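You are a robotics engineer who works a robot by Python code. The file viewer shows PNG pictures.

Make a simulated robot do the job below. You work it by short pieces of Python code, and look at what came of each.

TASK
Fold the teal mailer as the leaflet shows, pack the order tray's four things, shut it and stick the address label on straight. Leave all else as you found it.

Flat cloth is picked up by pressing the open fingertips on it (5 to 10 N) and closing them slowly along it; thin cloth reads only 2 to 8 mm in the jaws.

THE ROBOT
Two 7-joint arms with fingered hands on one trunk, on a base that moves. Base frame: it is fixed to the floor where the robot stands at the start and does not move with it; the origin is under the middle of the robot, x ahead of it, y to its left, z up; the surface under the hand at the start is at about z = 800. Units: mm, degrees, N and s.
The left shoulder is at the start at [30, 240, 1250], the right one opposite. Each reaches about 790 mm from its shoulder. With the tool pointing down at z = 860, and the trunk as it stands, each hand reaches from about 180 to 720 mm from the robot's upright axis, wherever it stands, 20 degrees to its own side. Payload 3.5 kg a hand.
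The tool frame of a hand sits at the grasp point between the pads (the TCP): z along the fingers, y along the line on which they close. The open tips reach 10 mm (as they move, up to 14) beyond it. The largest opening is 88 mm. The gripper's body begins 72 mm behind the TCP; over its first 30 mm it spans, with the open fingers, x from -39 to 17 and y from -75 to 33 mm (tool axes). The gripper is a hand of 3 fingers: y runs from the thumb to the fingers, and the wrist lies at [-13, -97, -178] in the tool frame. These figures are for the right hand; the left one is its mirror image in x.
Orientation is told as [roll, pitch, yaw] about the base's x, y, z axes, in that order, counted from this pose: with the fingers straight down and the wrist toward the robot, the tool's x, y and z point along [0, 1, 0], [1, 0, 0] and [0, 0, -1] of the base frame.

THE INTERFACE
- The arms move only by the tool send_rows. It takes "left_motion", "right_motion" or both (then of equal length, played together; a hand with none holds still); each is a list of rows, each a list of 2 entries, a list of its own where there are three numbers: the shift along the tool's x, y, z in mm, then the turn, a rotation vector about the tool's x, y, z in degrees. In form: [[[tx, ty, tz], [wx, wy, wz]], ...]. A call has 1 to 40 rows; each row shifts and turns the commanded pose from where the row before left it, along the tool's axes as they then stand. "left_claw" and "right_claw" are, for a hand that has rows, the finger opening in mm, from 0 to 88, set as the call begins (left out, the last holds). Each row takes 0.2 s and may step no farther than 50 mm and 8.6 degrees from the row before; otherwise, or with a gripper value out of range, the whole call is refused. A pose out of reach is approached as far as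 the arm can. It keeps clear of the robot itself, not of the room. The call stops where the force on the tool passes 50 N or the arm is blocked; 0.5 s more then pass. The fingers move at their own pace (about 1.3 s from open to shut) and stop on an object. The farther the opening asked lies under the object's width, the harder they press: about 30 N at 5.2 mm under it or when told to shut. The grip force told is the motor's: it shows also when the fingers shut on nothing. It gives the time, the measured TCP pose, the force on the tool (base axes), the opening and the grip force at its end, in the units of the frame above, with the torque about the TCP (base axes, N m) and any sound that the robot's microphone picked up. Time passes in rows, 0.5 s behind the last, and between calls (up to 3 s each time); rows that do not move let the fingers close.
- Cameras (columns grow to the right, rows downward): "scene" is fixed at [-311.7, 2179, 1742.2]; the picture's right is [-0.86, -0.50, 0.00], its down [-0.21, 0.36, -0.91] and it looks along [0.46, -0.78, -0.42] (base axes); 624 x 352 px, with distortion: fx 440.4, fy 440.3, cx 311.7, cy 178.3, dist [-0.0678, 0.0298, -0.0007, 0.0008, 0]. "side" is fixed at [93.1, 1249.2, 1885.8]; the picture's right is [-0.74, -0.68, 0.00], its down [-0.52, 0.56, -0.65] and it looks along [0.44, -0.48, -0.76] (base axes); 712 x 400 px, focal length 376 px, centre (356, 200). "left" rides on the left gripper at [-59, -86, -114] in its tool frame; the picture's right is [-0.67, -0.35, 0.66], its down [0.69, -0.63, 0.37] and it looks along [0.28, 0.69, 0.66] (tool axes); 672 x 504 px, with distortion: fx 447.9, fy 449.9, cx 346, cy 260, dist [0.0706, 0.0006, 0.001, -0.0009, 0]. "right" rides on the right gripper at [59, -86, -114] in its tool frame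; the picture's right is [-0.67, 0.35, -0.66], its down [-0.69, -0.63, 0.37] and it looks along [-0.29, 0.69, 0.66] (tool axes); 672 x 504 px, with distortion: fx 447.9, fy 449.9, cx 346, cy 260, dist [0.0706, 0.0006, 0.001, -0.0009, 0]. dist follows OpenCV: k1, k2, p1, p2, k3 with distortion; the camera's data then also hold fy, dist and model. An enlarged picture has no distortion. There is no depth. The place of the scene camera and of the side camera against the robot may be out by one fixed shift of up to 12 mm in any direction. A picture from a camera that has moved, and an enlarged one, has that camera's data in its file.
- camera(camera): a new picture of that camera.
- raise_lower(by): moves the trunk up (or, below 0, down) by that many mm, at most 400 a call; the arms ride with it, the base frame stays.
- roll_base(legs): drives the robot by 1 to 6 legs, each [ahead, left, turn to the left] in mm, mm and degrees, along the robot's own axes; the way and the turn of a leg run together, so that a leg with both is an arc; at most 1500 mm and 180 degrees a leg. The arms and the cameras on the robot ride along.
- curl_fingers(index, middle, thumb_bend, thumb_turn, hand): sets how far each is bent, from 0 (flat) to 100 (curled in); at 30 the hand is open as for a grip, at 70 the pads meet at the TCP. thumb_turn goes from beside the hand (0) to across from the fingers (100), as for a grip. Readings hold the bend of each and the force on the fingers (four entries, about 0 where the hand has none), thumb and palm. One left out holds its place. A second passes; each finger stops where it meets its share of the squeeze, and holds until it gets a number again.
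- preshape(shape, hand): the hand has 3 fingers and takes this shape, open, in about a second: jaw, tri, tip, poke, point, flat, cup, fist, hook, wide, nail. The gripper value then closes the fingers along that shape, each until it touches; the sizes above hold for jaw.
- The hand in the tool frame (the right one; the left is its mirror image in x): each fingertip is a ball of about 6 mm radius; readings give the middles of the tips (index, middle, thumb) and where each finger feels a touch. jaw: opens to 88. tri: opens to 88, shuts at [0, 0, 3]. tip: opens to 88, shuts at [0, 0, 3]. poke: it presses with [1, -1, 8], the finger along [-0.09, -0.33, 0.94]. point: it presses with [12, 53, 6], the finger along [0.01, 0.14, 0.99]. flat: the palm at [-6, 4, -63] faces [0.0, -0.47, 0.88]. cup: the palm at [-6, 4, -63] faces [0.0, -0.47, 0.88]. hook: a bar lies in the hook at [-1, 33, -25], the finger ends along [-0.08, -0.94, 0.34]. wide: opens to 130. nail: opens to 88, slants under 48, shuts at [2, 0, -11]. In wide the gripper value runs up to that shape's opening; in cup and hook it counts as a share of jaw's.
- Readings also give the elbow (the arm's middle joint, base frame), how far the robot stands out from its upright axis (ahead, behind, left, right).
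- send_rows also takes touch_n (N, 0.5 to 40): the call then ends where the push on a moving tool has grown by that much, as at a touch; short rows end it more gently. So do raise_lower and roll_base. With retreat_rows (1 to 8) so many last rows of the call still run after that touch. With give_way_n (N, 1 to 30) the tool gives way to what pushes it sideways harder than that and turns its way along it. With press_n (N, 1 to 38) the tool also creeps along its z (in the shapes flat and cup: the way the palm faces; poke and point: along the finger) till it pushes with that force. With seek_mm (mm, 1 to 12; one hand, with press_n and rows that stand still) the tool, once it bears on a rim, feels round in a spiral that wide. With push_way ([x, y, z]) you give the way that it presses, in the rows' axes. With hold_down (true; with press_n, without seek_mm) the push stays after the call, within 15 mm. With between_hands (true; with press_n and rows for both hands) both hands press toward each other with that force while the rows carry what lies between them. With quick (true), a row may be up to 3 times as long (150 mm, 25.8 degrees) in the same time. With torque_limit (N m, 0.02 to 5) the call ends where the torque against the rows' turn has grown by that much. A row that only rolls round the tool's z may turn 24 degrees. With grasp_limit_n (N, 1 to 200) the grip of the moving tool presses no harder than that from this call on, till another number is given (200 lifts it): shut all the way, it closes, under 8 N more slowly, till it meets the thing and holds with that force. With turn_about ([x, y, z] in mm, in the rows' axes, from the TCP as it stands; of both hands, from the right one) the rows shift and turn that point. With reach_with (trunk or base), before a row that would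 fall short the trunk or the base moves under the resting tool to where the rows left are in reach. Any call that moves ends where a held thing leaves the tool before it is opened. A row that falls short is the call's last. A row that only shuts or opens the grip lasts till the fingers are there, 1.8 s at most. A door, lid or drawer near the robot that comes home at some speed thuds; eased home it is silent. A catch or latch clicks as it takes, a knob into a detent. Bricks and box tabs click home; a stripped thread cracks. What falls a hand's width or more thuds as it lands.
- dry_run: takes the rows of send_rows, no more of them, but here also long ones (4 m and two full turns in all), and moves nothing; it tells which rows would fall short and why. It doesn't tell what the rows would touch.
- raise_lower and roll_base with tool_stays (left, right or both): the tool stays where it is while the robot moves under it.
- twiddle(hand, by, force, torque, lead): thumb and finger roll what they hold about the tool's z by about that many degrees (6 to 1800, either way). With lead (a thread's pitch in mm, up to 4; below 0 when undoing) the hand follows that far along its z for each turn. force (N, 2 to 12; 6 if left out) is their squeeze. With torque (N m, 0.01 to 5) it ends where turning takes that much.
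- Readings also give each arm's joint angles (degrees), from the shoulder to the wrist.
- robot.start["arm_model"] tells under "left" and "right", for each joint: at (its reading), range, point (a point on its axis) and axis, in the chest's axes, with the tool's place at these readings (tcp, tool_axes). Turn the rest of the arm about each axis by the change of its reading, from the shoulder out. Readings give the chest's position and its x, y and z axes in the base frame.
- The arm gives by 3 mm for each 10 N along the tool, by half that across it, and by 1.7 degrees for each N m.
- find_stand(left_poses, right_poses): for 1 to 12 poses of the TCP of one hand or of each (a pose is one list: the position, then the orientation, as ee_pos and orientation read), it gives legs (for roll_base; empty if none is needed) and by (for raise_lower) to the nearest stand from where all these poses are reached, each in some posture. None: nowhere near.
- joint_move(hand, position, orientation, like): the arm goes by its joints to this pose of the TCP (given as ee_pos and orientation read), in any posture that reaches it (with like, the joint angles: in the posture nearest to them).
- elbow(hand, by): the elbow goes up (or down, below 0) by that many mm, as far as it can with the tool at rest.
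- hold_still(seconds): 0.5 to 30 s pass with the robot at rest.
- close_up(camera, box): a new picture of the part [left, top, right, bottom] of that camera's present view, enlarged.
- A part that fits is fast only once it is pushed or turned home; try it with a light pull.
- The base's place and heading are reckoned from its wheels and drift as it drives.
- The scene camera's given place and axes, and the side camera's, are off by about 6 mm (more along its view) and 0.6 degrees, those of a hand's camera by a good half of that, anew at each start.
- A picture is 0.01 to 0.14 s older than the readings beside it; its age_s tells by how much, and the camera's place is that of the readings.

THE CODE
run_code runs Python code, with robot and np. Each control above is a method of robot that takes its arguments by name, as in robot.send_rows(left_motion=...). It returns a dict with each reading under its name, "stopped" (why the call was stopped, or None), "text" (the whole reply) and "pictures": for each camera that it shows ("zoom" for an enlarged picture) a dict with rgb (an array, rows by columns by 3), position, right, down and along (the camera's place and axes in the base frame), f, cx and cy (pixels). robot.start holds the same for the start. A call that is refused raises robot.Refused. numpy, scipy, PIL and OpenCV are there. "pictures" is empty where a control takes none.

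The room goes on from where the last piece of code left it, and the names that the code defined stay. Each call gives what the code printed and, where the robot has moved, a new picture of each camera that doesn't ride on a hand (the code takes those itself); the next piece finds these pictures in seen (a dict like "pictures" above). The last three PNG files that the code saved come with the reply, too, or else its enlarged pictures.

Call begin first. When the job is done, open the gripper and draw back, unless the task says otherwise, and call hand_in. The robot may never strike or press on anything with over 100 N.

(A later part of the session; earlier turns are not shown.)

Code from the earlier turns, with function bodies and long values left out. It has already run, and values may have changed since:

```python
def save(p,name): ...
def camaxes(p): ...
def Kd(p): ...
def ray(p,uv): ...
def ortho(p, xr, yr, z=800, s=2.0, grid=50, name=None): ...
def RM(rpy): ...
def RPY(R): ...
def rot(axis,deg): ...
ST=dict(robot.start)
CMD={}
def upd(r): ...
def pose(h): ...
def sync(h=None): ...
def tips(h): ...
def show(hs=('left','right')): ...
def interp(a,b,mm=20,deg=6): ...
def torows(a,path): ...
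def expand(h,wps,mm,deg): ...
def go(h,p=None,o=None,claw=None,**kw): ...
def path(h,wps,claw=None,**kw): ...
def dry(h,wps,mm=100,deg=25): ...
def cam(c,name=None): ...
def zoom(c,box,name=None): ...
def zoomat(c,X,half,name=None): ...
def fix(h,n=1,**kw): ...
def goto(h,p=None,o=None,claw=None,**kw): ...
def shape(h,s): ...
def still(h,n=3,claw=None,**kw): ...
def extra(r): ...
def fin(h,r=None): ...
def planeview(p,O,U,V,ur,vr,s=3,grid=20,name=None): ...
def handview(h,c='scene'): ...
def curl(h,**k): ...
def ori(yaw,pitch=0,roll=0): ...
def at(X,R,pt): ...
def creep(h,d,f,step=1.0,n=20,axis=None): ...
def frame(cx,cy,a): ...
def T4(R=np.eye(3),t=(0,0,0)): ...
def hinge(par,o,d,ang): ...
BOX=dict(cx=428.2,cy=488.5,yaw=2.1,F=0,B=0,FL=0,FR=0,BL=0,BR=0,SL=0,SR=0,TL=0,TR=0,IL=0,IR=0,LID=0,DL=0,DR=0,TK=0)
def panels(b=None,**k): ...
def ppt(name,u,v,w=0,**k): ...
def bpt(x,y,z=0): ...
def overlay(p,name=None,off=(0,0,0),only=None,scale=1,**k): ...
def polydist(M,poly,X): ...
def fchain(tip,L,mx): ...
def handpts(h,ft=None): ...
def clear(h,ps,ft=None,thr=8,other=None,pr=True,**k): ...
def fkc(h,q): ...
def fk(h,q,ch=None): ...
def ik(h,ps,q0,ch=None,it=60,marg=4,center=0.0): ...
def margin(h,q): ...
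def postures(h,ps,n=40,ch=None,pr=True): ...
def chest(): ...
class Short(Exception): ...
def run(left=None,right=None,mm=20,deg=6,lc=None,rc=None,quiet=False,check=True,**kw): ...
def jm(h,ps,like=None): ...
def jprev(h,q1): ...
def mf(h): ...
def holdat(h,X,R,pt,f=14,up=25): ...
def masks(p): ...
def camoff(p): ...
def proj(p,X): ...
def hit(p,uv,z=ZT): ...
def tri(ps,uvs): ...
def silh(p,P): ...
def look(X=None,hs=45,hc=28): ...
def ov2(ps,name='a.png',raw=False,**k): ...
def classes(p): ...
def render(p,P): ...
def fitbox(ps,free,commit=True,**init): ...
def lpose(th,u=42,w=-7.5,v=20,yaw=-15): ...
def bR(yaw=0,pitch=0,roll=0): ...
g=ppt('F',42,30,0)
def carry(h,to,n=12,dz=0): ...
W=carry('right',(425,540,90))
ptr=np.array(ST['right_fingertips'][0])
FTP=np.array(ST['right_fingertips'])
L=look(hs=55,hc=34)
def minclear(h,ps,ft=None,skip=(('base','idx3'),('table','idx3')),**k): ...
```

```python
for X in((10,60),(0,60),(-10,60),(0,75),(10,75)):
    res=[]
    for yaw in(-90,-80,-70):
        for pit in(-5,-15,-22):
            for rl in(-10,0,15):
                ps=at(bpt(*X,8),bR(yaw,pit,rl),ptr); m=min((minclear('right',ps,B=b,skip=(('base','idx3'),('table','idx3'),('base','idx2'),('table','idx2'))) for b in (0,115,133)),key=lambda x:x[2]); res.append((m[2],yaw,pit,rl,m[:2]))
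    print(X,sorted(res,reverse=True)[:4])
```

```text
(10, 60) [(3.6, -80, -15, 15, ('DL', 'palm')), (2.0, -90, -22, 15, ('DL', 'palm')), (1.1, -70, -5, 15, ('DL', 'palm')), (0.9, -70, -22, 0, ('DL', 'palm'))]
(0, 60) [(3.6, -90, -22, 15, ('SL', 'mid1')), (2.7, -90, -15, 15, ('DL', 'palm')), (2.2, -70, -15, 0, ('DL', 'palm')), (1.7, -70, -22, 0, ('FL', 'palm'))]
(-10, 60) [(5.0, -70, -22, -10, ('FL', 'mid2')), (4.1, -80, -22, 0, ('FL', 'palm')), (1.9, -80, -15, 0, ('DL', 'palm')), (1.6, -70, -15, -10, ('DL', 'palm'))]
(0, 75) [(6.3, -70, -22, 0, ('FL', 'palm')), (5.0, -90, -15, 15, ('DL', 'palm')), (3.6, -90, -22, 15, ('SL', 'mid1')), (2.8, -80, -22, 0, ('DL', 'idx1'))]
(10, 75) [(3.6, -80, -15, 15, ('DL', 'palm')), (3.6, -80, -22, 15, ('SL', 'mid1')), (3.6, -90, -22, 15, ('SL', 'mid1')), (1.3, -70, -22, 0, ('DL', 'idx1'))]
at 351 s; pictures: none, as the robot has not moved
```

```python
shape('left','point'); upd(robot.hold_still(seconds=1)); ptl=np.array(ST['left_fingertips'][0]); print(ST['left_fingertips'])
Rr=bR(-74,-19,0); hold=at(bpt(0,70,8),Rr,ptr); clear('right',hold,B=125,thr=12)
def bpose(th,u,v,yaw,pitch,w=-7.5,touch=True):
    ps=at(ppt('B',u,v,w,B=th),bR(yaw,pitch),ptl)
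    if touch:
        n=panels(B=th)['B'][0][:3,2]
        N,A=handpts('left'); 
        for k in range(60):
            X=ps[0]+A[:,:3]@ps[1].T; P=panels(B=th)
            d=min((polydist(*P[q],X)-A[:,3]-1).min() for q in('B','LID','DL','BL','TK'))
            if d>-0.3: break
            ps=(ps[0]-n*1.0,ps[1])
    return ps
PL=[(0,130,114,-140,-45),(8,130,112,-140,-45),(16,128,105,-142,-45),(26,120,90,-145,-42),(36,100,75,-148,-38),(46,75,68,-148,-35),(55,52,66,-148,-30),(65,45,66,-148,-25),(80,45,66,-148,-15),(95,45,66,-150,-5),(110,45,66,-150,5),(125,45,66,-150,12)]
WB=[bpose(*a) for a in PL]
for a,w in zip(PL,WB):
    print(a[0],np.round(w[0]+w[1]@ptl),end=' '); clear('left',w,B=a[0],other=hold,thr=6)
s1=(WB[0][0]+[0,0,-6],WB[0][1]); s0=(s1[0]+[-55,25,0],s1[1]); clear('left',s0); clear('left',s1)
print(postures('left',s0)[:1]); dry('right',[(hold[0]+[0,0,60],hold[1]),hold])
dry('left',[(s0[0]+[0,40,120],s0[1]),s0,s1]+WB);
```

```text
[[-12.7, 53.5, 0.6], [8.0, -6.1, -48.6], [-15.5, 25.9, -23.2]]
[('base', 'idx3', -0.0), ('FL', 'palm', 10.4), ('SL', 'th2', 11.0), ('table', 'idx3', 2.0)]
0 [320. 732. 780.] [('DL', 'idx2', -0.2)]
8 [322. 733. 802.] [('DL', 'idx2', -0.2)]
16 [329. 728. 822.] [('DL', 'idx2', -0.1)]
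26 [343. 714. 842.] [('DL', 'idx1', -0.2)]
36 [356. 686. 852.] [('LID', 'idx2', 1.2), ('DL', 'idx1', 0.4)]
46 [362. 656. 851.] [('LID', 'idx2', 0.1), ('DL', 'idx1', 1.6)]
55 [362. 635. 840.] [('B', 'idx3', 0.5), ('LID', 'idx3', 0.8), ('DL', 'idx1', 4.7)]
65 [362. 625. 840.] [('B', 'idx3', 0.5), ('LID', 'idx2', 2.2)]
80 [361. 614. 845.] [('B', 'idx3', 0.5), ('LID', 'idx2', 3.5)]
95 [360. 602. 847.] [('B', 'idx3', 0.5), ('LID', 'idx3', 4.9)]
110 [360. 590. 847.] [('B', 'idx3', 0.5), ('LID', 'idx3', 5.6)]
125 [359. 579. 843.] [('B', 'idx3', 0.5)]
[]
[('DL', 'idx1', 6.4)]
[ -8.  36.   2.  87. -70.  69.  56.] margin 57 elbow [-117.  914.  898.]
[ -7.  49. -14.  87. -45.  58.  47.] margin 57 elbow [-102.  959.  938.]
[  0.  63. -35.  87. -14.  53.  28.] margin 57 elbow [-65. 995. 985.]
[ 11.  70. -54.  88.   6.  55.  12.] margin 56 elbow [ -29. 1008. 1016.]
[ 25.  75. -77.  88.  22.  61.  -2.] margin 56 elbow [  11. 1010. 1042.]
[   2.    5.   39.   87. -127.  111.   51.] margin 28 elbow [-74. 781. 839.]
[  55.   71. -122.   88.   41.   80.  -22.] margin 25 elbow [  90.  988. 1075.]
[ -7.  28.  10.  87. 139. -77. -78.] margin 25 elbow [-117.  883.  878.]
[  17.   -7.   64.   88.  126. -144.  -40.] margin 16 elbow [ -7. 721. 842.]
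[   7.   68.  -47.   87. -151.  -54. -134.] margin 13 elbow [ -41. 1005. 1006.]
[array([ -8.20907015,  36.17643017,   1.57029065,  86.5864847 ,
       -70.25120541,  68.52853312,  56.41459242])]
dry: every row is in reach
right fingertips at the last pose, as now bent (base frame): [[352.0, 540.0, 810.0], [287.0, 505.0, 836.0], [320.0, 536.0, 822.0]]
dry: every row is in reach
left fingertips at the last pose, as now bent (base frame): [[360.0, 578.0, 844.0], [357.0, 629.0, 903.0], [348.0, 596.0, 872.0]]
at 354 s; pictures: scene, side
```

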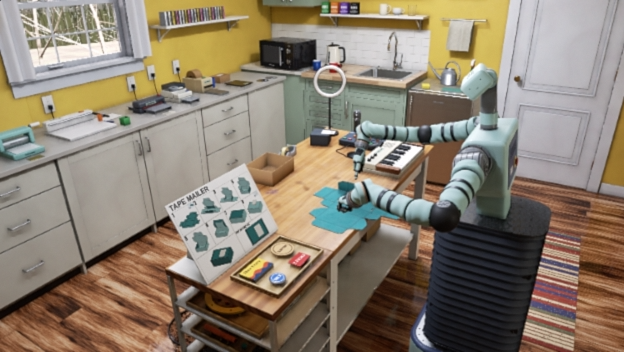

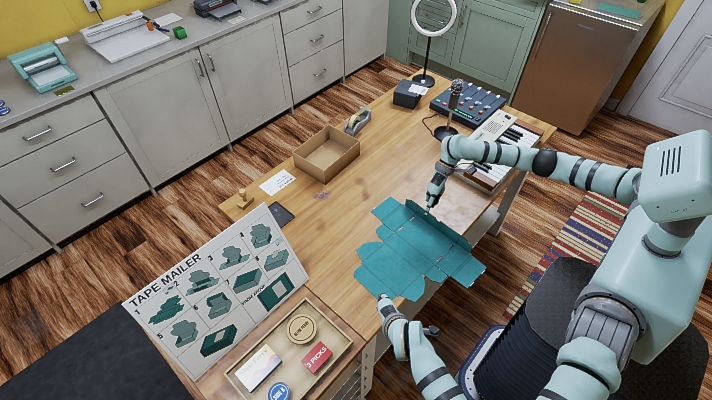

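```python
PL=[(0,130,114,-140,-45),(8,130,112,-140,-45),(16,128,105,-142,-45),(26,120,90,-145,-42),(36,100,75,-148,-40),(46,75,68,-148,-37),(55,52,66,-148,-34),(65,45,66,-148,-30),(80,45,66,-148,-25),(95,45,66,-150,-20),(110,45,66,-150,-12),(120,45,66,-150,-6)]
WB=[bpose(*a) for a in PL]
path('left',[(s0[0]+[0,40,120],s0[1]),s0]); fix('left')
path('right',[(hold[0]+[0,0,100],hold[1])],quiet=True)
holdat('right',bpt(0,70,8),Rr,ptr,f=16)
goto('left',*s1); print(tips('left')[0],ST['left_joint angles'])
L=look(bpt(60,40,20),hs=55,hc=34); fitbox(L,['cx','cy','yaw']); ov2(L)
```

```text
L p [251.9 793.4 738.8] o [ -0.4 -44.6 -53.5] F [-0.4, -0.5, -0.3] gap 0.0 gf 0.2 ff [0.1, 0.1, 0.0, 0.0, 0.1, 0.0] cmd-err [-0.6 -1.4  1.7]
hold right [-0.97 -0.82 14.57] [14.9, 0.0, 0.1, 0.0, 0.0, 0.0] [353.2 539.1 806.9]
L p [305.8 769.7 736.8] o [  0.2 -44.7 -53.9] F [-0.1, -0.8, -0.1] gap 0.0 gf 0.0 ff [0.0, 0.0, 0.0, 0.0, 0.1, 0.0] cmd-err [-1.7 -0.1 -0.3]
[318.21314148 731.12623644 773.97362887] [1.9, 26.5, 7.3, 80.7, 134.4, -74.0, -77.7]
{'cx': 422.2, 'cy': 535.8, 'yaw': 86.3} cost -172.0 best -176.8
at 372 s; pictures: scene, side, a.png
```

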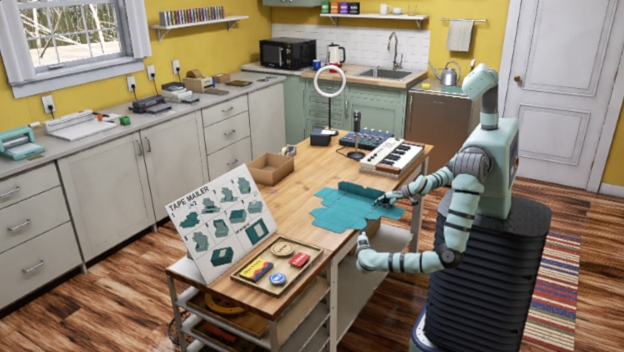

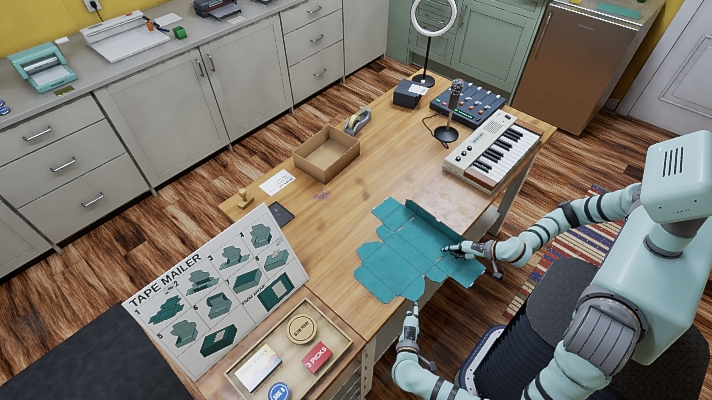

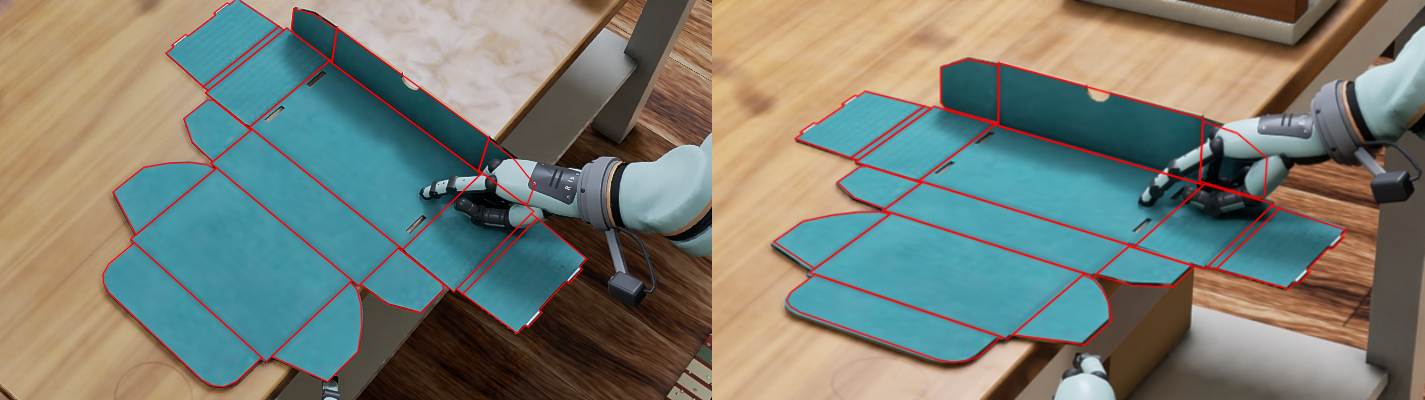

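```python
path('left',WB[:4],mm=5,deg=3); still('left',quiet=True); print(mf('left'),mf('right')); fin('left')
L=look(bpt(60,40,40),hs=55,hc=34); fitbox(L,['cx','cy','yaw','B','LID','DL'],B=15,LID=10,DL=10); ov2(L)
```

```text
L p [333.  754.4 805.6] o [ -0.2 -41.8 -58.4] F [0.3, 1.0, -0.7] gap 80.5 gf 0.1 ff [1.3, 0.0, 0.1, 0.0, 0.0, 0.1] cmd-err [ 0.1 -0.3 -1.5]
[ 0.35  1.25 -1.14] [ 1.44  0.22 15.3 ]
['left_mean force: [0.35, 1.25, -1.14]', 'left_torque: [-0.05, 0.01, -0.01]', 'left_bend: [29.0, 100.0, 99.0, 87.0]', 'left_fingertips: [[-12.3, 52.2, 0.8], [8.0, -6.1, -48.6], [-15.5, 25.9, -23.2]]', 'left_touch: [[-11.5, 51.0, -37.1], -, -]']
{'cx': 422.3, 'cy': 534.8, 'yaw': 86.3, 'B': 18.8, 'LID': 10.5, 'DL': 9.4} cost -126.7 best -131.7
at 377 s; pictures: scene, side, a.png
```

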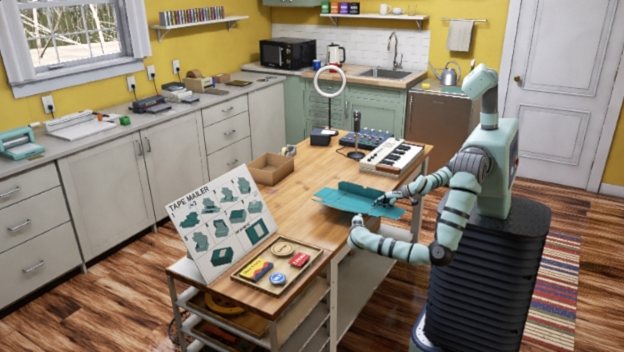

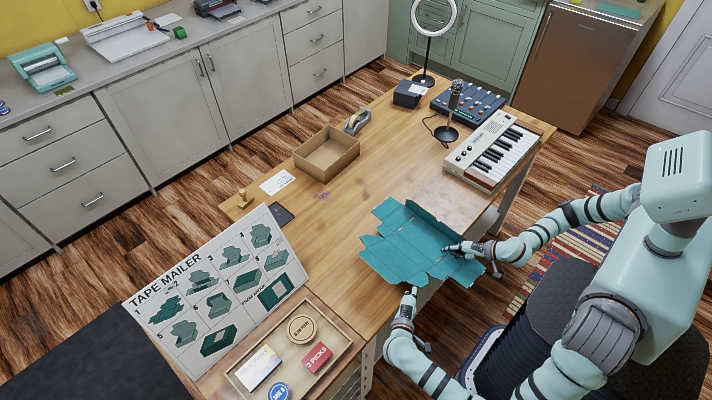

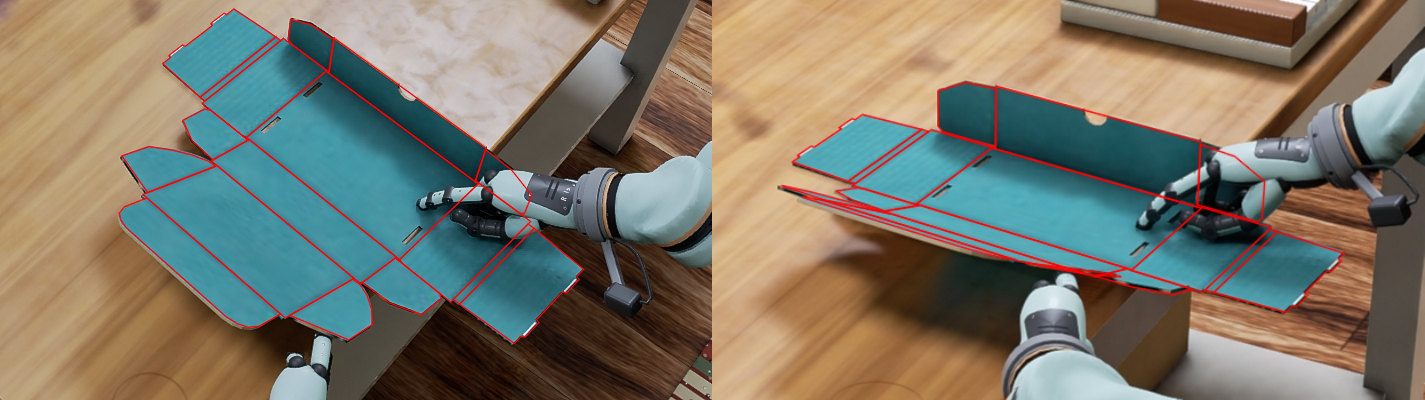

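```python
path('left',WB[4:8],mm=5,deg=3); still('left',quiet=True); print(mf('left'),mf('right')); fin('left')
L=look(bpt(40,30,70),hs=58,hc=38); fitbox(L,['cx','cy','yaw','B','LID','DL'],B=60,LID=3,DL=0); ov2(L)
```

```text
L p [351.3 672.9 811.8] o [ -0.3 -30.  -61.1] F [-0.7, 5.2, -1.0] gap 0.1 gf 0.1 ff [4.8, 0.0, 0.0, 0.0, 0.1, 0.1] cmd-err [ 0.8  1.3 -1.6]
[ 0.7   4.   -1.99] [ 0.64 -0.48 17.04]
['left_mean force: [0.7, 4.0, -1.99]', 'left_torque: [-0.01, 0.05, 0.13]', 'left_bend: [29.0, 100.0, 99.0, 87.0]', 'left_fingertips: [[-11.1, 52.9, 0.2], [8.0, -6.1, -48.6], [-15.5, 25.9, -23.2]]', 'left_touch: [[-16.7, 57.7, -3.7], -, -]']
{'cx': 422.8, 'cy': 533.8, 'yaw': 86.0, 'B': 62.0, 'LID': 1.9, 'DL': 4.4} cost -65.9 best -70.0
at 383 s; pictures: scene, side, a.png
```

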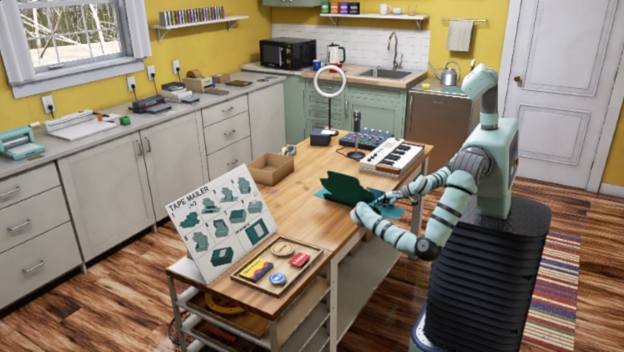

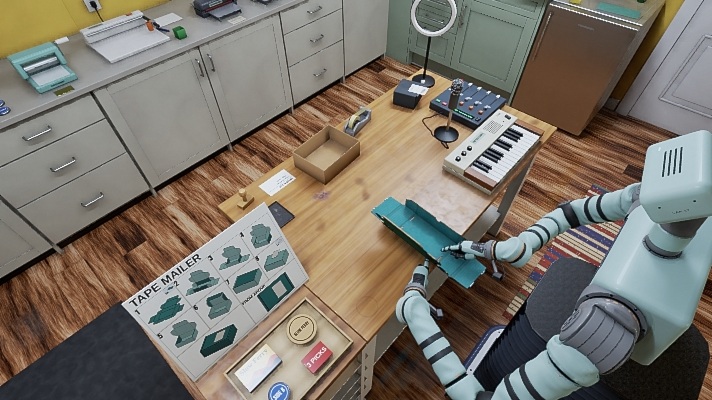

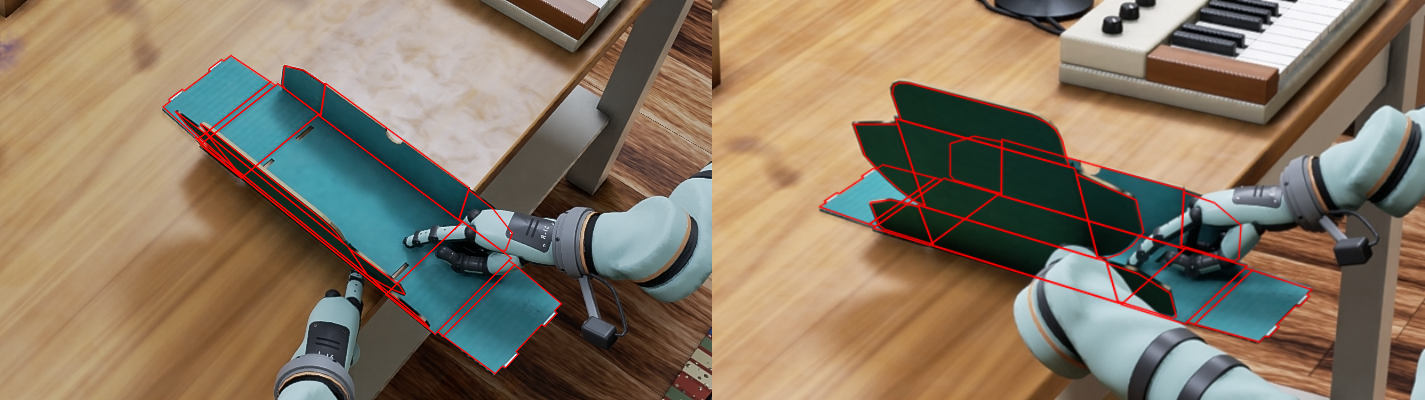

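```python
BOX.update(LID=2,DL=0)
WB2=[bpose(*a,touch=False) for a in [(80,45,66,-148,-25),(95,45,66,-150,-20),(110,45,66,-150,-12),(122,45,66,-150,-6)]]
path('left',WB2,mm=5,deg=3); still('left',quiet=True); print(mf('left'),mf('right'),ST['left_finger forces']); 
L=look(bpt(20,30,70),hs=58,hc=38); fitbox(L,['cx','cy','yaw','B','LID'],B=120); ov2(L)
for i in range(4):
    upd(robot.hold_still(seconds=7)); print(mf('left'),ST['left_finger forces'])
path('left',WB2[::-1][1:]+[bpose(65,45,66,-148,-25,w=-22,touch=False)],mm=6)
L=look(bpt(20,30,70),hs=58,hc=38); fitbox(L,['cx','cy','yaw','B','LID'],B=80); ov2(L,'b.png')
```

```text
L p [348.2 634.4 837.8] o [ -0.2  -5.9 -63.8] F [0.0, 4.1, 1.3] gap 0.1 gf 0.0 ff [4.3, 0.1, 0.0, 0.0, 0.0, 0.2] cmd-err [ 0.3  0.8 -1.3]
[-0.03  3.68  0.92] [ 1.07 -0.55 16.44] [3.3, 0.1, 0.0, 0.0, 0.0, 0.1]
{'cx': 422.0, 'cy': 533.7, 'yaw': 86.2, 'B': 126.7, 'LID': -3.6} cost -78.4 best -95.6
[0.17 2.47 1.38] [2.2, 0.0, 0.1, 0.0, 0.0, 0.0]
[0.14 2.01 1.24] [2.0, 0.1, 0.0, 0.1, 0.0, 0.0]
[0.31 1.72 1.73] [2.1, 0.0, 0.0, 0.1, 0.0, 0.0]
[0.45 2.01 1.  ] [2.1, 0.0, 0.0, 0.1, 0.0, 0.1]
L p [351.  685.5 808.2] o [  0.1 -24.8 -61.6] F [0.0, -0.6, 0.9] gap 0.0 gf 0.1 ff [0.0, 0.0, 0.0, 0.0, 0.0, 0.0] cmd-err [ 0.2  0.4 -3.2]
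{'cx': 422.4, 'cy': 534.0, 'yaw': 86.3, 'B': 100.8, 'LID': -1.3} cost -99.6 best -102.9
at 417 s; pictures: scene, side, a.png, b.png
```

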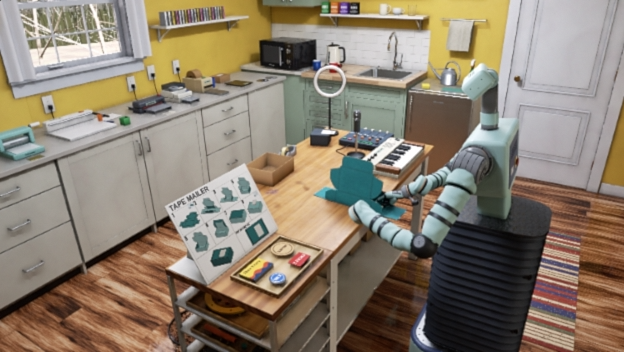

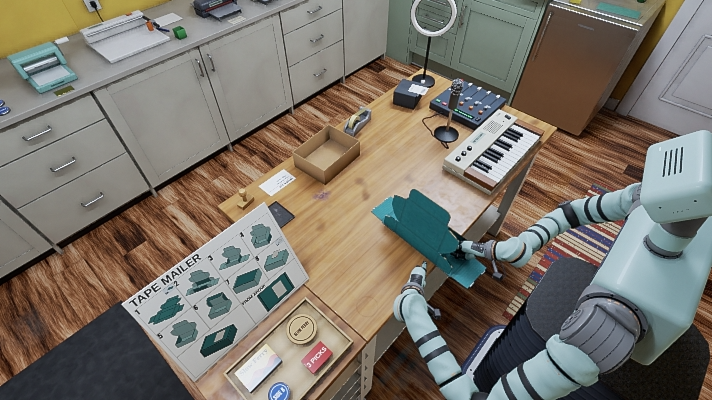

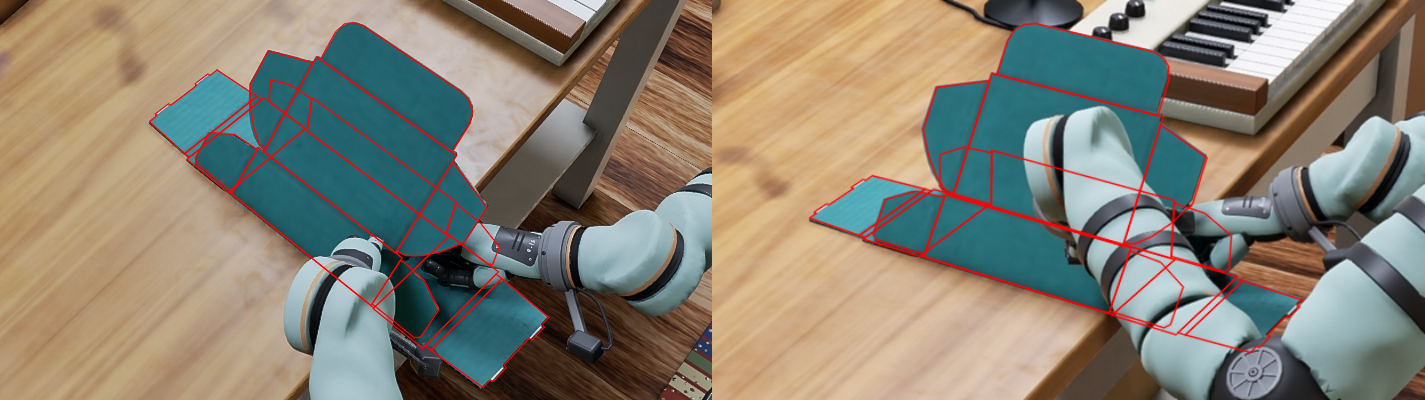

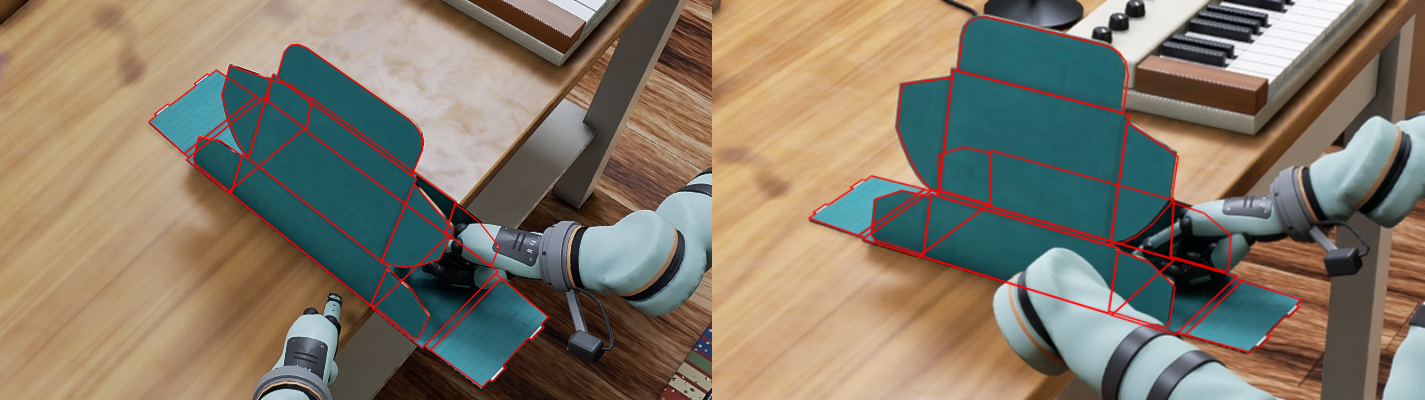

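```python
def tkpose(k,u=38,w=7.5,v=30,yaw=-100,pitch=15):
    a=dict(B=100.8-k,LID=-1.3-0.72*k,TK=-0.2*k)
    return at(ppt('TK',u,v,w,**a),bR(yaw,pitch),ptl),a
for k in (0,10,20,28):
    ps,a=tkpose(k); print(k,np.round(ps[0]+ps[1]@ptl),end=' '); clear('left',ps,other=hold,**a)
s1=tkpose(0,w=16)[0]; s0=(s1[0]+[0,0,45],s1[1]); up=(np.array([340,740,1000.]),bR(-120,0))
dry('left',[(CMD['left'][0]+[0,50,40],None),up,(s0[0]+[0,100,0],s0[1]),s0,s1]+[tkpose(k)[0] for k in(0,10,20,28)]);
```

```text
0 [ 393.  552. 1008.] [('TK', 'idx2', -3.3)]
10 [ 397.  609. 1012.] [('TK', 'idx3', -0.3)]
20 [ 401.  664. 1000.] [('TK', 'idx3', 0.2)]
28 [403. 704. 979.] [('TK', 'idx3', 0.6)]
dry: every row is in reach
left fingertips at the last pose, as now bent (base frame): [[404.0, 705.0, 977.0], [366.0, 735.0, 1039.0], [384.0, 707.0, 1007.0]]
at 417 s; pictures: scene, side
```

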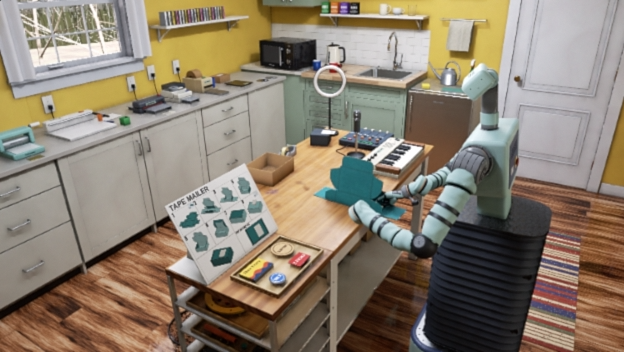

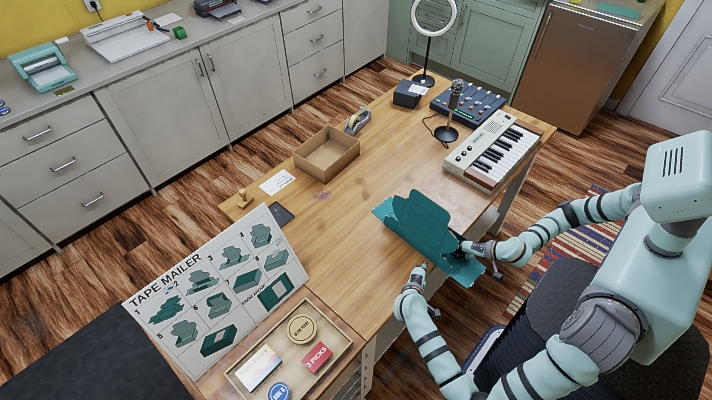

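```python
def tkpose(k,u=38,w=7.5,v=45,yaw=-100,pitch=15):
    a=dict(B=100.8-k,LID=-1.3-0.72*k,TK=-0.2*k)
    return at(ppt('TK',u,v,w,**a),bR(yaw,pitch),ptl),a
s1=tkpose(0,w=18)[0]; s0=(s1[0]+[0,0,45],s1[1])
path('left',[(CMD['left'][0]+[0,50,40],None),up,(s0[0]+[0,100,0],s0[1]),s0]); fix('left'); print(ST['left_joint angles'])
path('left',[s1]+[tkpose(k)[0] for k in(0,7,14,21,27)],mm=8); fin('left')
L=look(bpt(70,30,90),hs=60,hc=40); fitbox(L,['B','LID','TK'],commit=False,B=75,LID=-20,TK=-5); ov2(L,raw=True)
upd(robot.hold_still(seconds=8)); print(mf('left'))
path('left',[tkpose(k)[0] for k in(21,14,7,3)]+[(tkpose(3)[0][0]+[0,0,50],None)],mm=8)
L=look(bpt(40,30,90),hs=60,hc=40); fitbox(L,['cx','cy','yaw','B','LID'],B=90,LID=-5); ov2(L,'b.png')
```

```text
L p [ 332.8  568.2 1062.5] o [  0.2  15.2 -13.6] F [-0.4, -0.6, 0.5] gap 0.0 gf 0.1 ff [0.1, 0.1, 0.1, 0.0, 0.1, 0.0] cmd-err [ 2.   1.2 -2.8]
[92.2, 50.9, -57.3, 112.0, 118.1, -115.2, 104.0]
L p [339.8 724.7 997.1] o [ -0.1  14.9 -13.9] F [-0.9, -0.1, 1.1] gap 80.6 gf 0.0 ff [0.2, 0.0, 0.0, 0.0, 0.0, 0.0] cmd-err [-1.2 -0.4  0.7]
['left_torque: [0.02, -0.01, -0.02]', 'left_bend: [30.0, 100.0, 99.0, 87.0]', 'left_fingertips: [[-11.0, 51.3, -0.1], [8.0, -6.1, -48.6], [-15.5, 25.9, -23.2]]']
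{'B': 71.1, 'LID': -18.1, 'TK': 2.4} cost -31.0 best -34.3
[-0.13 -0.22  0.08]
L p [ 332.4  591.8 1075.2] o [ -0.2  14.9 -13.7] F [-0.2, 0.4, -0.2] gap 80.6 gf 0.0 ff [0.1, 0.0, 0.0, 0.1, 0.1, 0.0] cmd-err [-0.2 -2.4  0.2]
{'cx': 422.5, 'cy': 533.6, 'yaw': 86.1, 'B': 65.9, 'LID': -1.8} cost -45.6 best -48.2
at 443 s; pictures: scene, side, a.png, b.png
```

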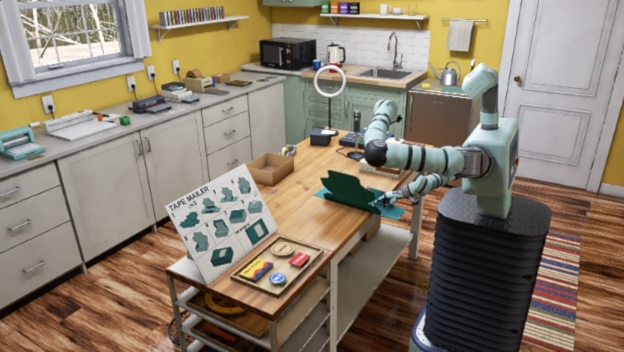

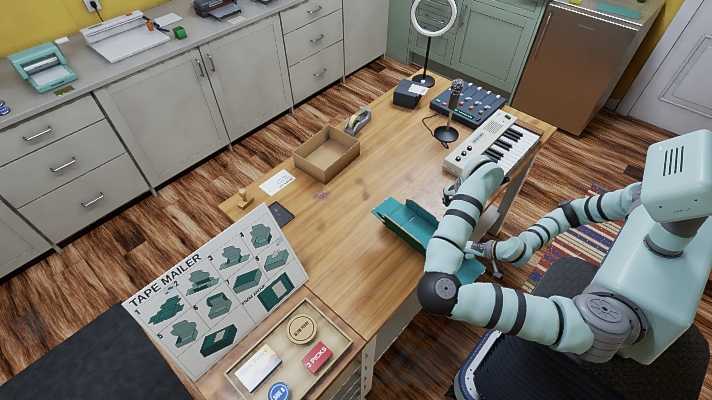

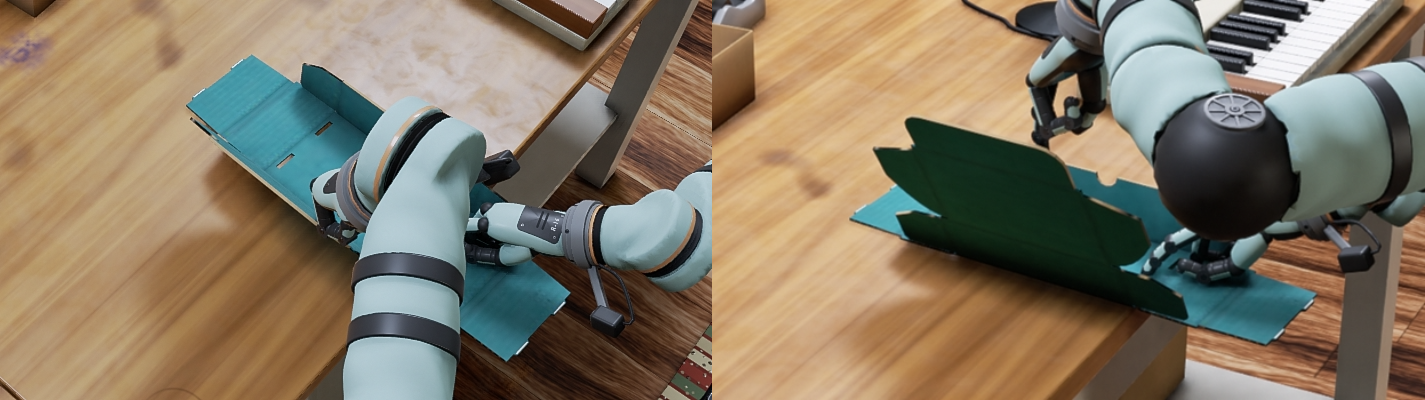

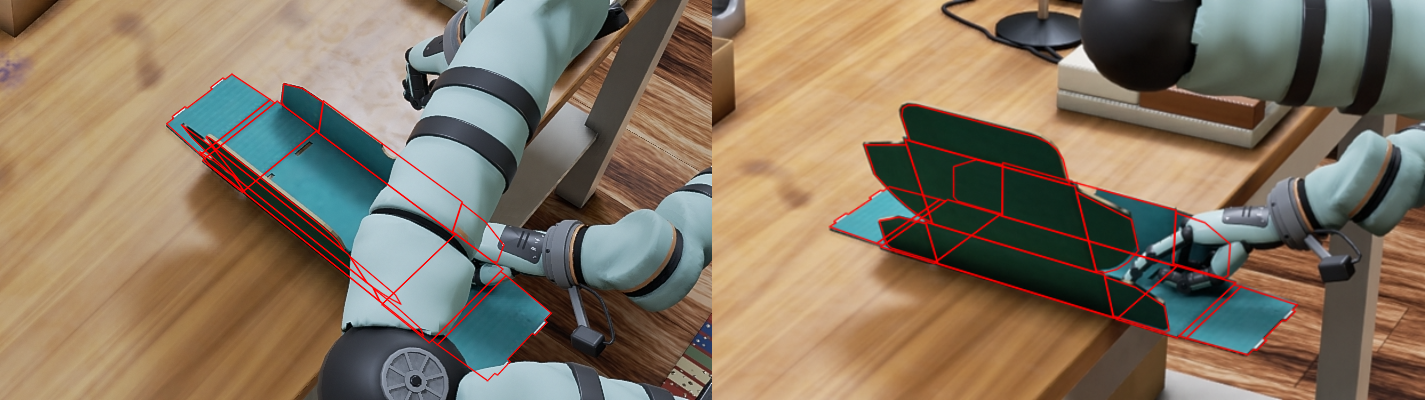

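```python
s0=bpose(55,45,66,-148,-28,w=-25,touch=False); clear('left',s0)
path('left',[(np.array([340,760,1040.]),bR(-120,0)),(s0[0]+[0,110,90],s0[1]),(s0[0]+[0,60,5],s0[1]),s0]); fix('left'); print(ST['left_joint angles'])
def pushB(th,dw):
    W=[bpose(t,45,66,-150,np.interp(t,[65,120],[-28,-8]),touch=False) for t in np.linspace(62,th,6)]
    path('left',W,mm=5,deg=3,quiet=True); still('left',quiet=True); print(mf('left'),ST['left_finger forces'])
    L=look(bpt(20,30,70),hs=58,hc=38); fitbox(L,['B'],commit=False,B=th,LID=-2)
    upd(robot.hold_still(seconds=dw)); print(mf('left'),ST['left_finger forces'])
    path('left',W[::-1][1:]+[s0],mm=6,quiet=True); upd(robot.hold_still(seconds=3))
    L=look(bpt(20,30,70),hs=58,hc=38); fitbox(L,['cx','cy','yaw','B','LID'],B=th-25); ov2(L,'b.png')
pushB(106,15)
```

```text
[]
L p [351.4 690.  800. ] o [ -0.1 -28.1 -61.8] F [0.3, 0.6, -0.6] gap 80.6 gf 0.0 ff [0.1, 0.0, 0.1, 0.0, 0.1, 0.0] cmd-err [-1.3 -1.3  0.1]
[14.0, 32.8, -5.1, 96.2, 106.6, -68.8, -43.5]
[-0.23  2.04 -0.09] [2.2, 0.1, 0.1, 0.0, 0.0, 0.1]
{'B': 107.8} cost -90.3 best -93.6
[-0.05  1.9   0.61] [2.2, 0.0, 0.0, 0.1, 0.0, 0.0]
{'cx': 422.3, 'cy': 534.0, 'yaw': 86.2, 'B': 80.9, 'LID': -2.4} cost -85.0 best -89.6
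at 474 s; pictures: scene, side, b.png
```

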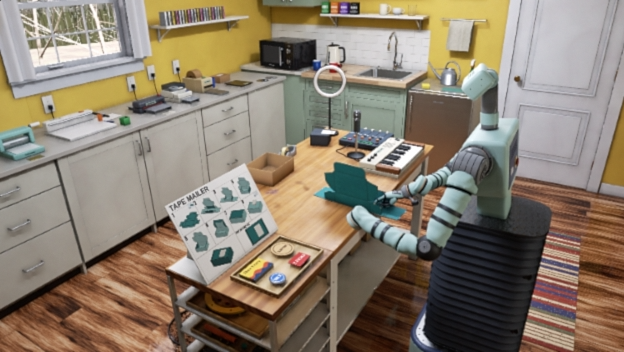

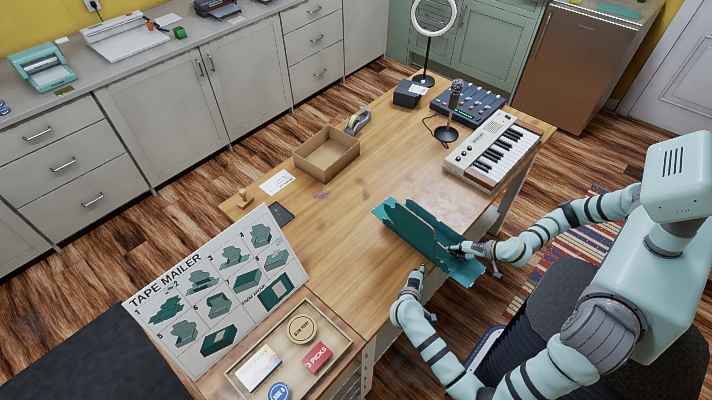

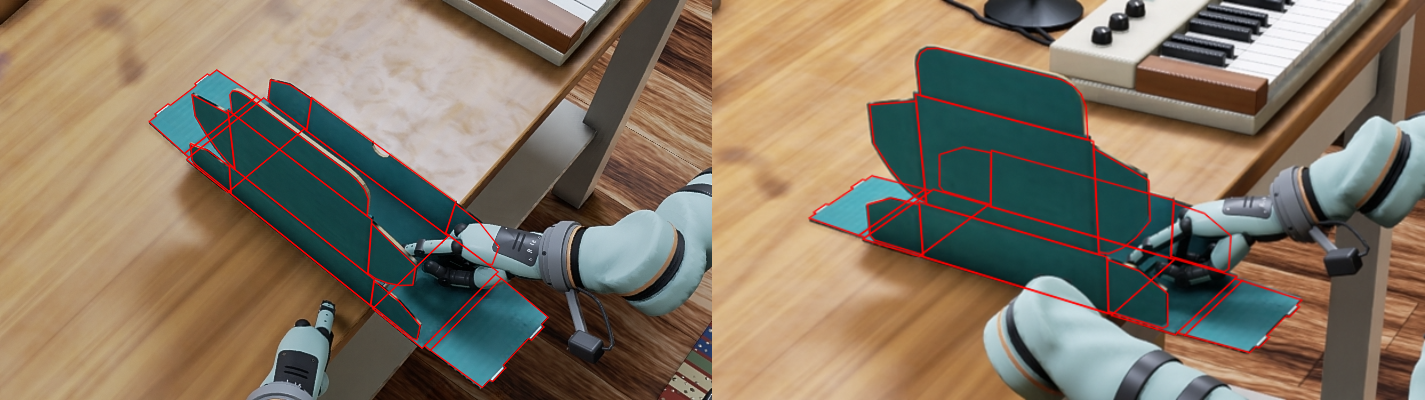

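```python
pushB(112,12)
fitbox(look(bpt(-20,0,40),hs=40,hc=26),['F'],commit=False);
```

```text
[ 0.37  2.38 -0.09] [1.9, 0.0, 0.0, 0.0, 0.1, 0.1]
{'B': 113.2} cost -89.9 best -95.5
[0.1  1.73 0.96] [1.8, 0.1, 0.1, 0.1, 0.1, 0.0]
{'cx': 422.3, 'cy': 534.0, 'yaw': 86.2, 'B': 86.0, 'LID': -3.3} cost -87.2 best -92.2
{'F': 93.9} cost -169.1 best -179.7
at 497 s; pictures: scene, side, b.png
```

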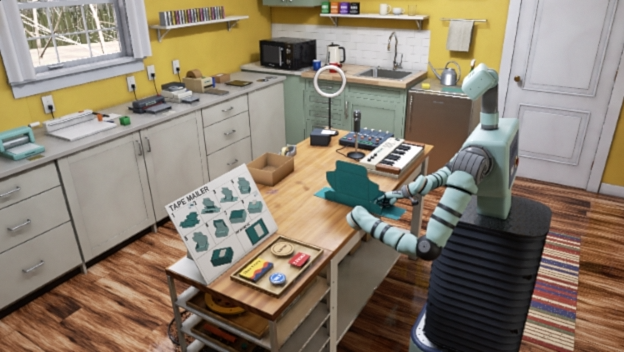

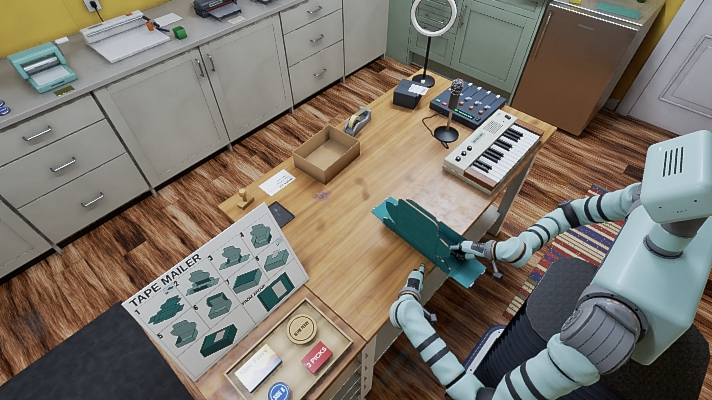

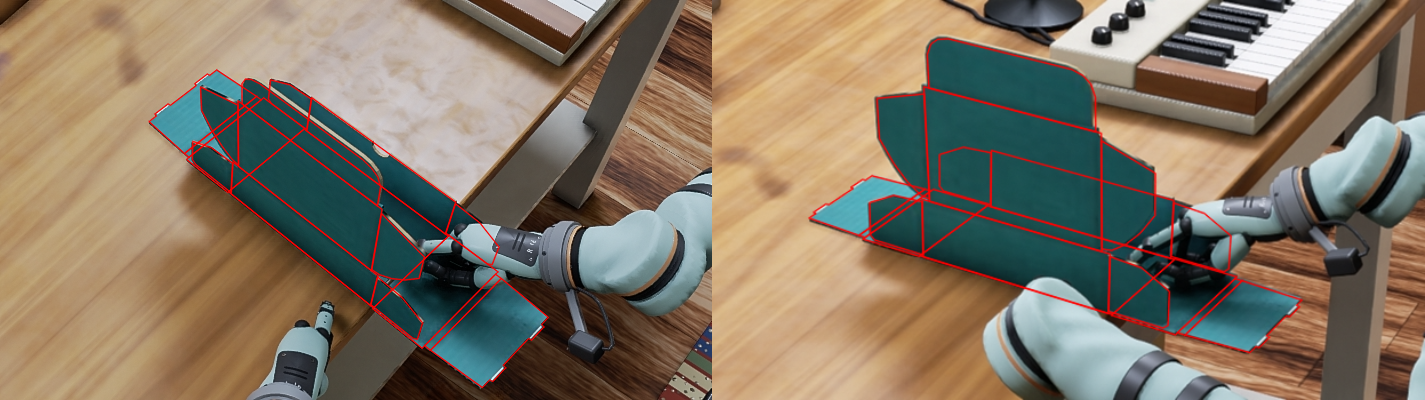

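```python
BOX.update(F=90,B=87,LID=-3)
PT={'left':ptl,'right':ptr}; FT={'right':FTP,'left':FTP*[-1,1,1]}
SK=(('base','idx3'),('table','idx3'),('base','idx2'),('table','idx2'))
def earpose(h,n,e,yaw,pitch=-15,u=42,z=27,w=-7.5):
    s=dict(FL=-1,FR=1,BL=1,BR=-1)[n]
    return at(ppt(n,u,-s*z,w,**{n:e}),bR(yaw,pitch),PT[h])
def hands(h,a,b):
    o=[x for x in clear(h,a,FT[h],thr=-99,other=(b[0],b[1],FT['left' if h=='right' else 'right']),pr=False)]
    return o[0][2] if o else 30
def besthold(h,Xs,yaws,pits,rolls,others,states):
    res=[]
    for X in Xs:
        for yaw in yaws:
            for pit in pits:
                for rl in rolls:
                    ps=at(bpt(*X,8),bR(yaw,pit,rl),PT[h]); m=min((minclear(h,ps,FT[h],skip=SK,**s) for s in states),key=lambda x:x[2])
                    hc=min([hands(h,ps,o) for o in others] or [30])
                    res.append((min(m[2],hc-10),X,yaw,pit,rl,m,hc))
    res.sort(key=lambda t:-t[0])
    for r_ in res[:6]: print(r_)
    return res
E=[earpose('left','BL',e,-112) for e in(0,30,60,90,125)]
for e,w in zip((0,30,60,90,125),E): clear('left',w,BL=e,thr=10)
res=besthold('right',[(5,0),(5,-30),(15,-20)],(-70,-55,-40),(10,20),(0,),E,[dict(BL=90),dict(BL=125)])
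```

```text
[('BL', 'idx3', 1.1)]
[('BL', 'idx3', 1.4)]
[('BL', 'idx3', 1.4)]
[('BL', 'idx3', 1.2), ('DL', 'mid1', 6.1)]
[('B', 'mid1', 4.0), ('BL', 'idx3', 0.7), ('DL', 'palm', -9.1)]
(20, (5, 0), -70, 10, 0, ('F', 'mid2', 20.9), 30)
(20, (5, 0), -70, 20, 0, ('F', 'mid2', 23.8), 30)
(20, (5, -30), -70, 10, 0, ('F', 'mid2', 20.9), 30)
(20, (5, -30), -70, 20, 0, ('F', 'mid2', 23.8), 30)
(20, (15, -20), -70, 10, 0, ('DL', 'cam', 28.0), 30)
(20, (15, -20), -70, 20, 0, ('LID', 'cam', 20.9), 30)
at 497 s; pictures: none, as the robot has not moved
```

```python
def chk(h,W,thr=4,skip=SK,**k):
    a=CMD[h]; worst=('-','-',99)
    for w in W:
        for ps in interp(a,w,25,15):
            m=minclear(h,ps,skip=skip,**k)
            if m[2]<worst[2]: worst=m
        a=w
    print('min clearance',worst); return worst[2]>=thr
Rr=bR(-68,16); hold=at(bpt(5,-15,8),Rr,ptr); sync('right')
W=[(CMD['right'][0]+[0,0,30],CMD['right'][1]),(hold[0]+[0,0,30],Rr)]
if chk('right',W[1:],thr=-1): pass
path('right',W,quiet=True)
holdat('right',bpt(5,-15,8),Rr,ptr,f=10)
def earW(h,n,es,yaws,**k): return [earpose(h,n,e,np.interp(e,[0,90,125],yaws),**k) for e in es]
YB=(-112,-96,-80)
s0=earW('left','BL',[0],YB,w=-22)[0]; chk('left',[s0])
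goto('left',*s0)
def foldear(h,n,th,yaws,dw=12,e0=0,**k):
    W=earW(h,n,np.arange(e0,th+0.1,(th-e0)/np.ceil((th-e0)/12)),yaws,**k)
    path(h,W,mm=5,deg=3,quiet=True); still(h,quiet=True); print(mf(h),ST[h+'_finger forces'])
    upd(robot.hold_still(seconds=dw)); print(mf(h),ST[h+'_finger forces'])
    L=look(bpt(0,0,50),hs=45,hc=30); ov2(L,**{n:th})
    path(h,earW(h,n,[th-15,th-30,th-45],yaws,**k)+earW(h,n,[th-55],yaws,**{**k,'w':-25}),mm=6,quiet=True)
foldear('left','BL',122,YB)
L=look(bpt(0,30,50),hs=45,hc=30); fitbox(L,['cx','cy','yaw','BL'],BL=90); ov2(L,'b.png')
overlay(cam('left'),'c.png');
```

```text
min clearance ('FL', 'mid3', 16.7)
hold right [-2.28 -0.33 11.03] [10.9, 0.1, 0.0, 0.0, 0.1, 0.0] [438.8 540.  808.6]
min clearance ('BL', 'idx3', 15.6)
L p [254.4 660.6 814. ] o [  0.1 -14.8 -26. ] F [0.0, 0.3, 0.4] gap 0.0 gf 0.0 ff [0.0, 0.0, 0.0, 0.0, 0.0, 0.0] cmd-err [-0.   1.3 -0.5]
[-1.08 -0.35  0.45] [0.9, 0.0, 0.0, 0.0, 0.0, 0.0]
[-0.65 -0.24  0.01] [0.7, 0.1, 0.1, 0.0, 0.1, 0.0]
{'cx': 417.8, 'cy': 531.6, 'yaw': 87.5, 'BL': 95.9} cost -130.9 best -143.4
at 531 s; pictures: scene, side, a.png, b.png, c.png
```

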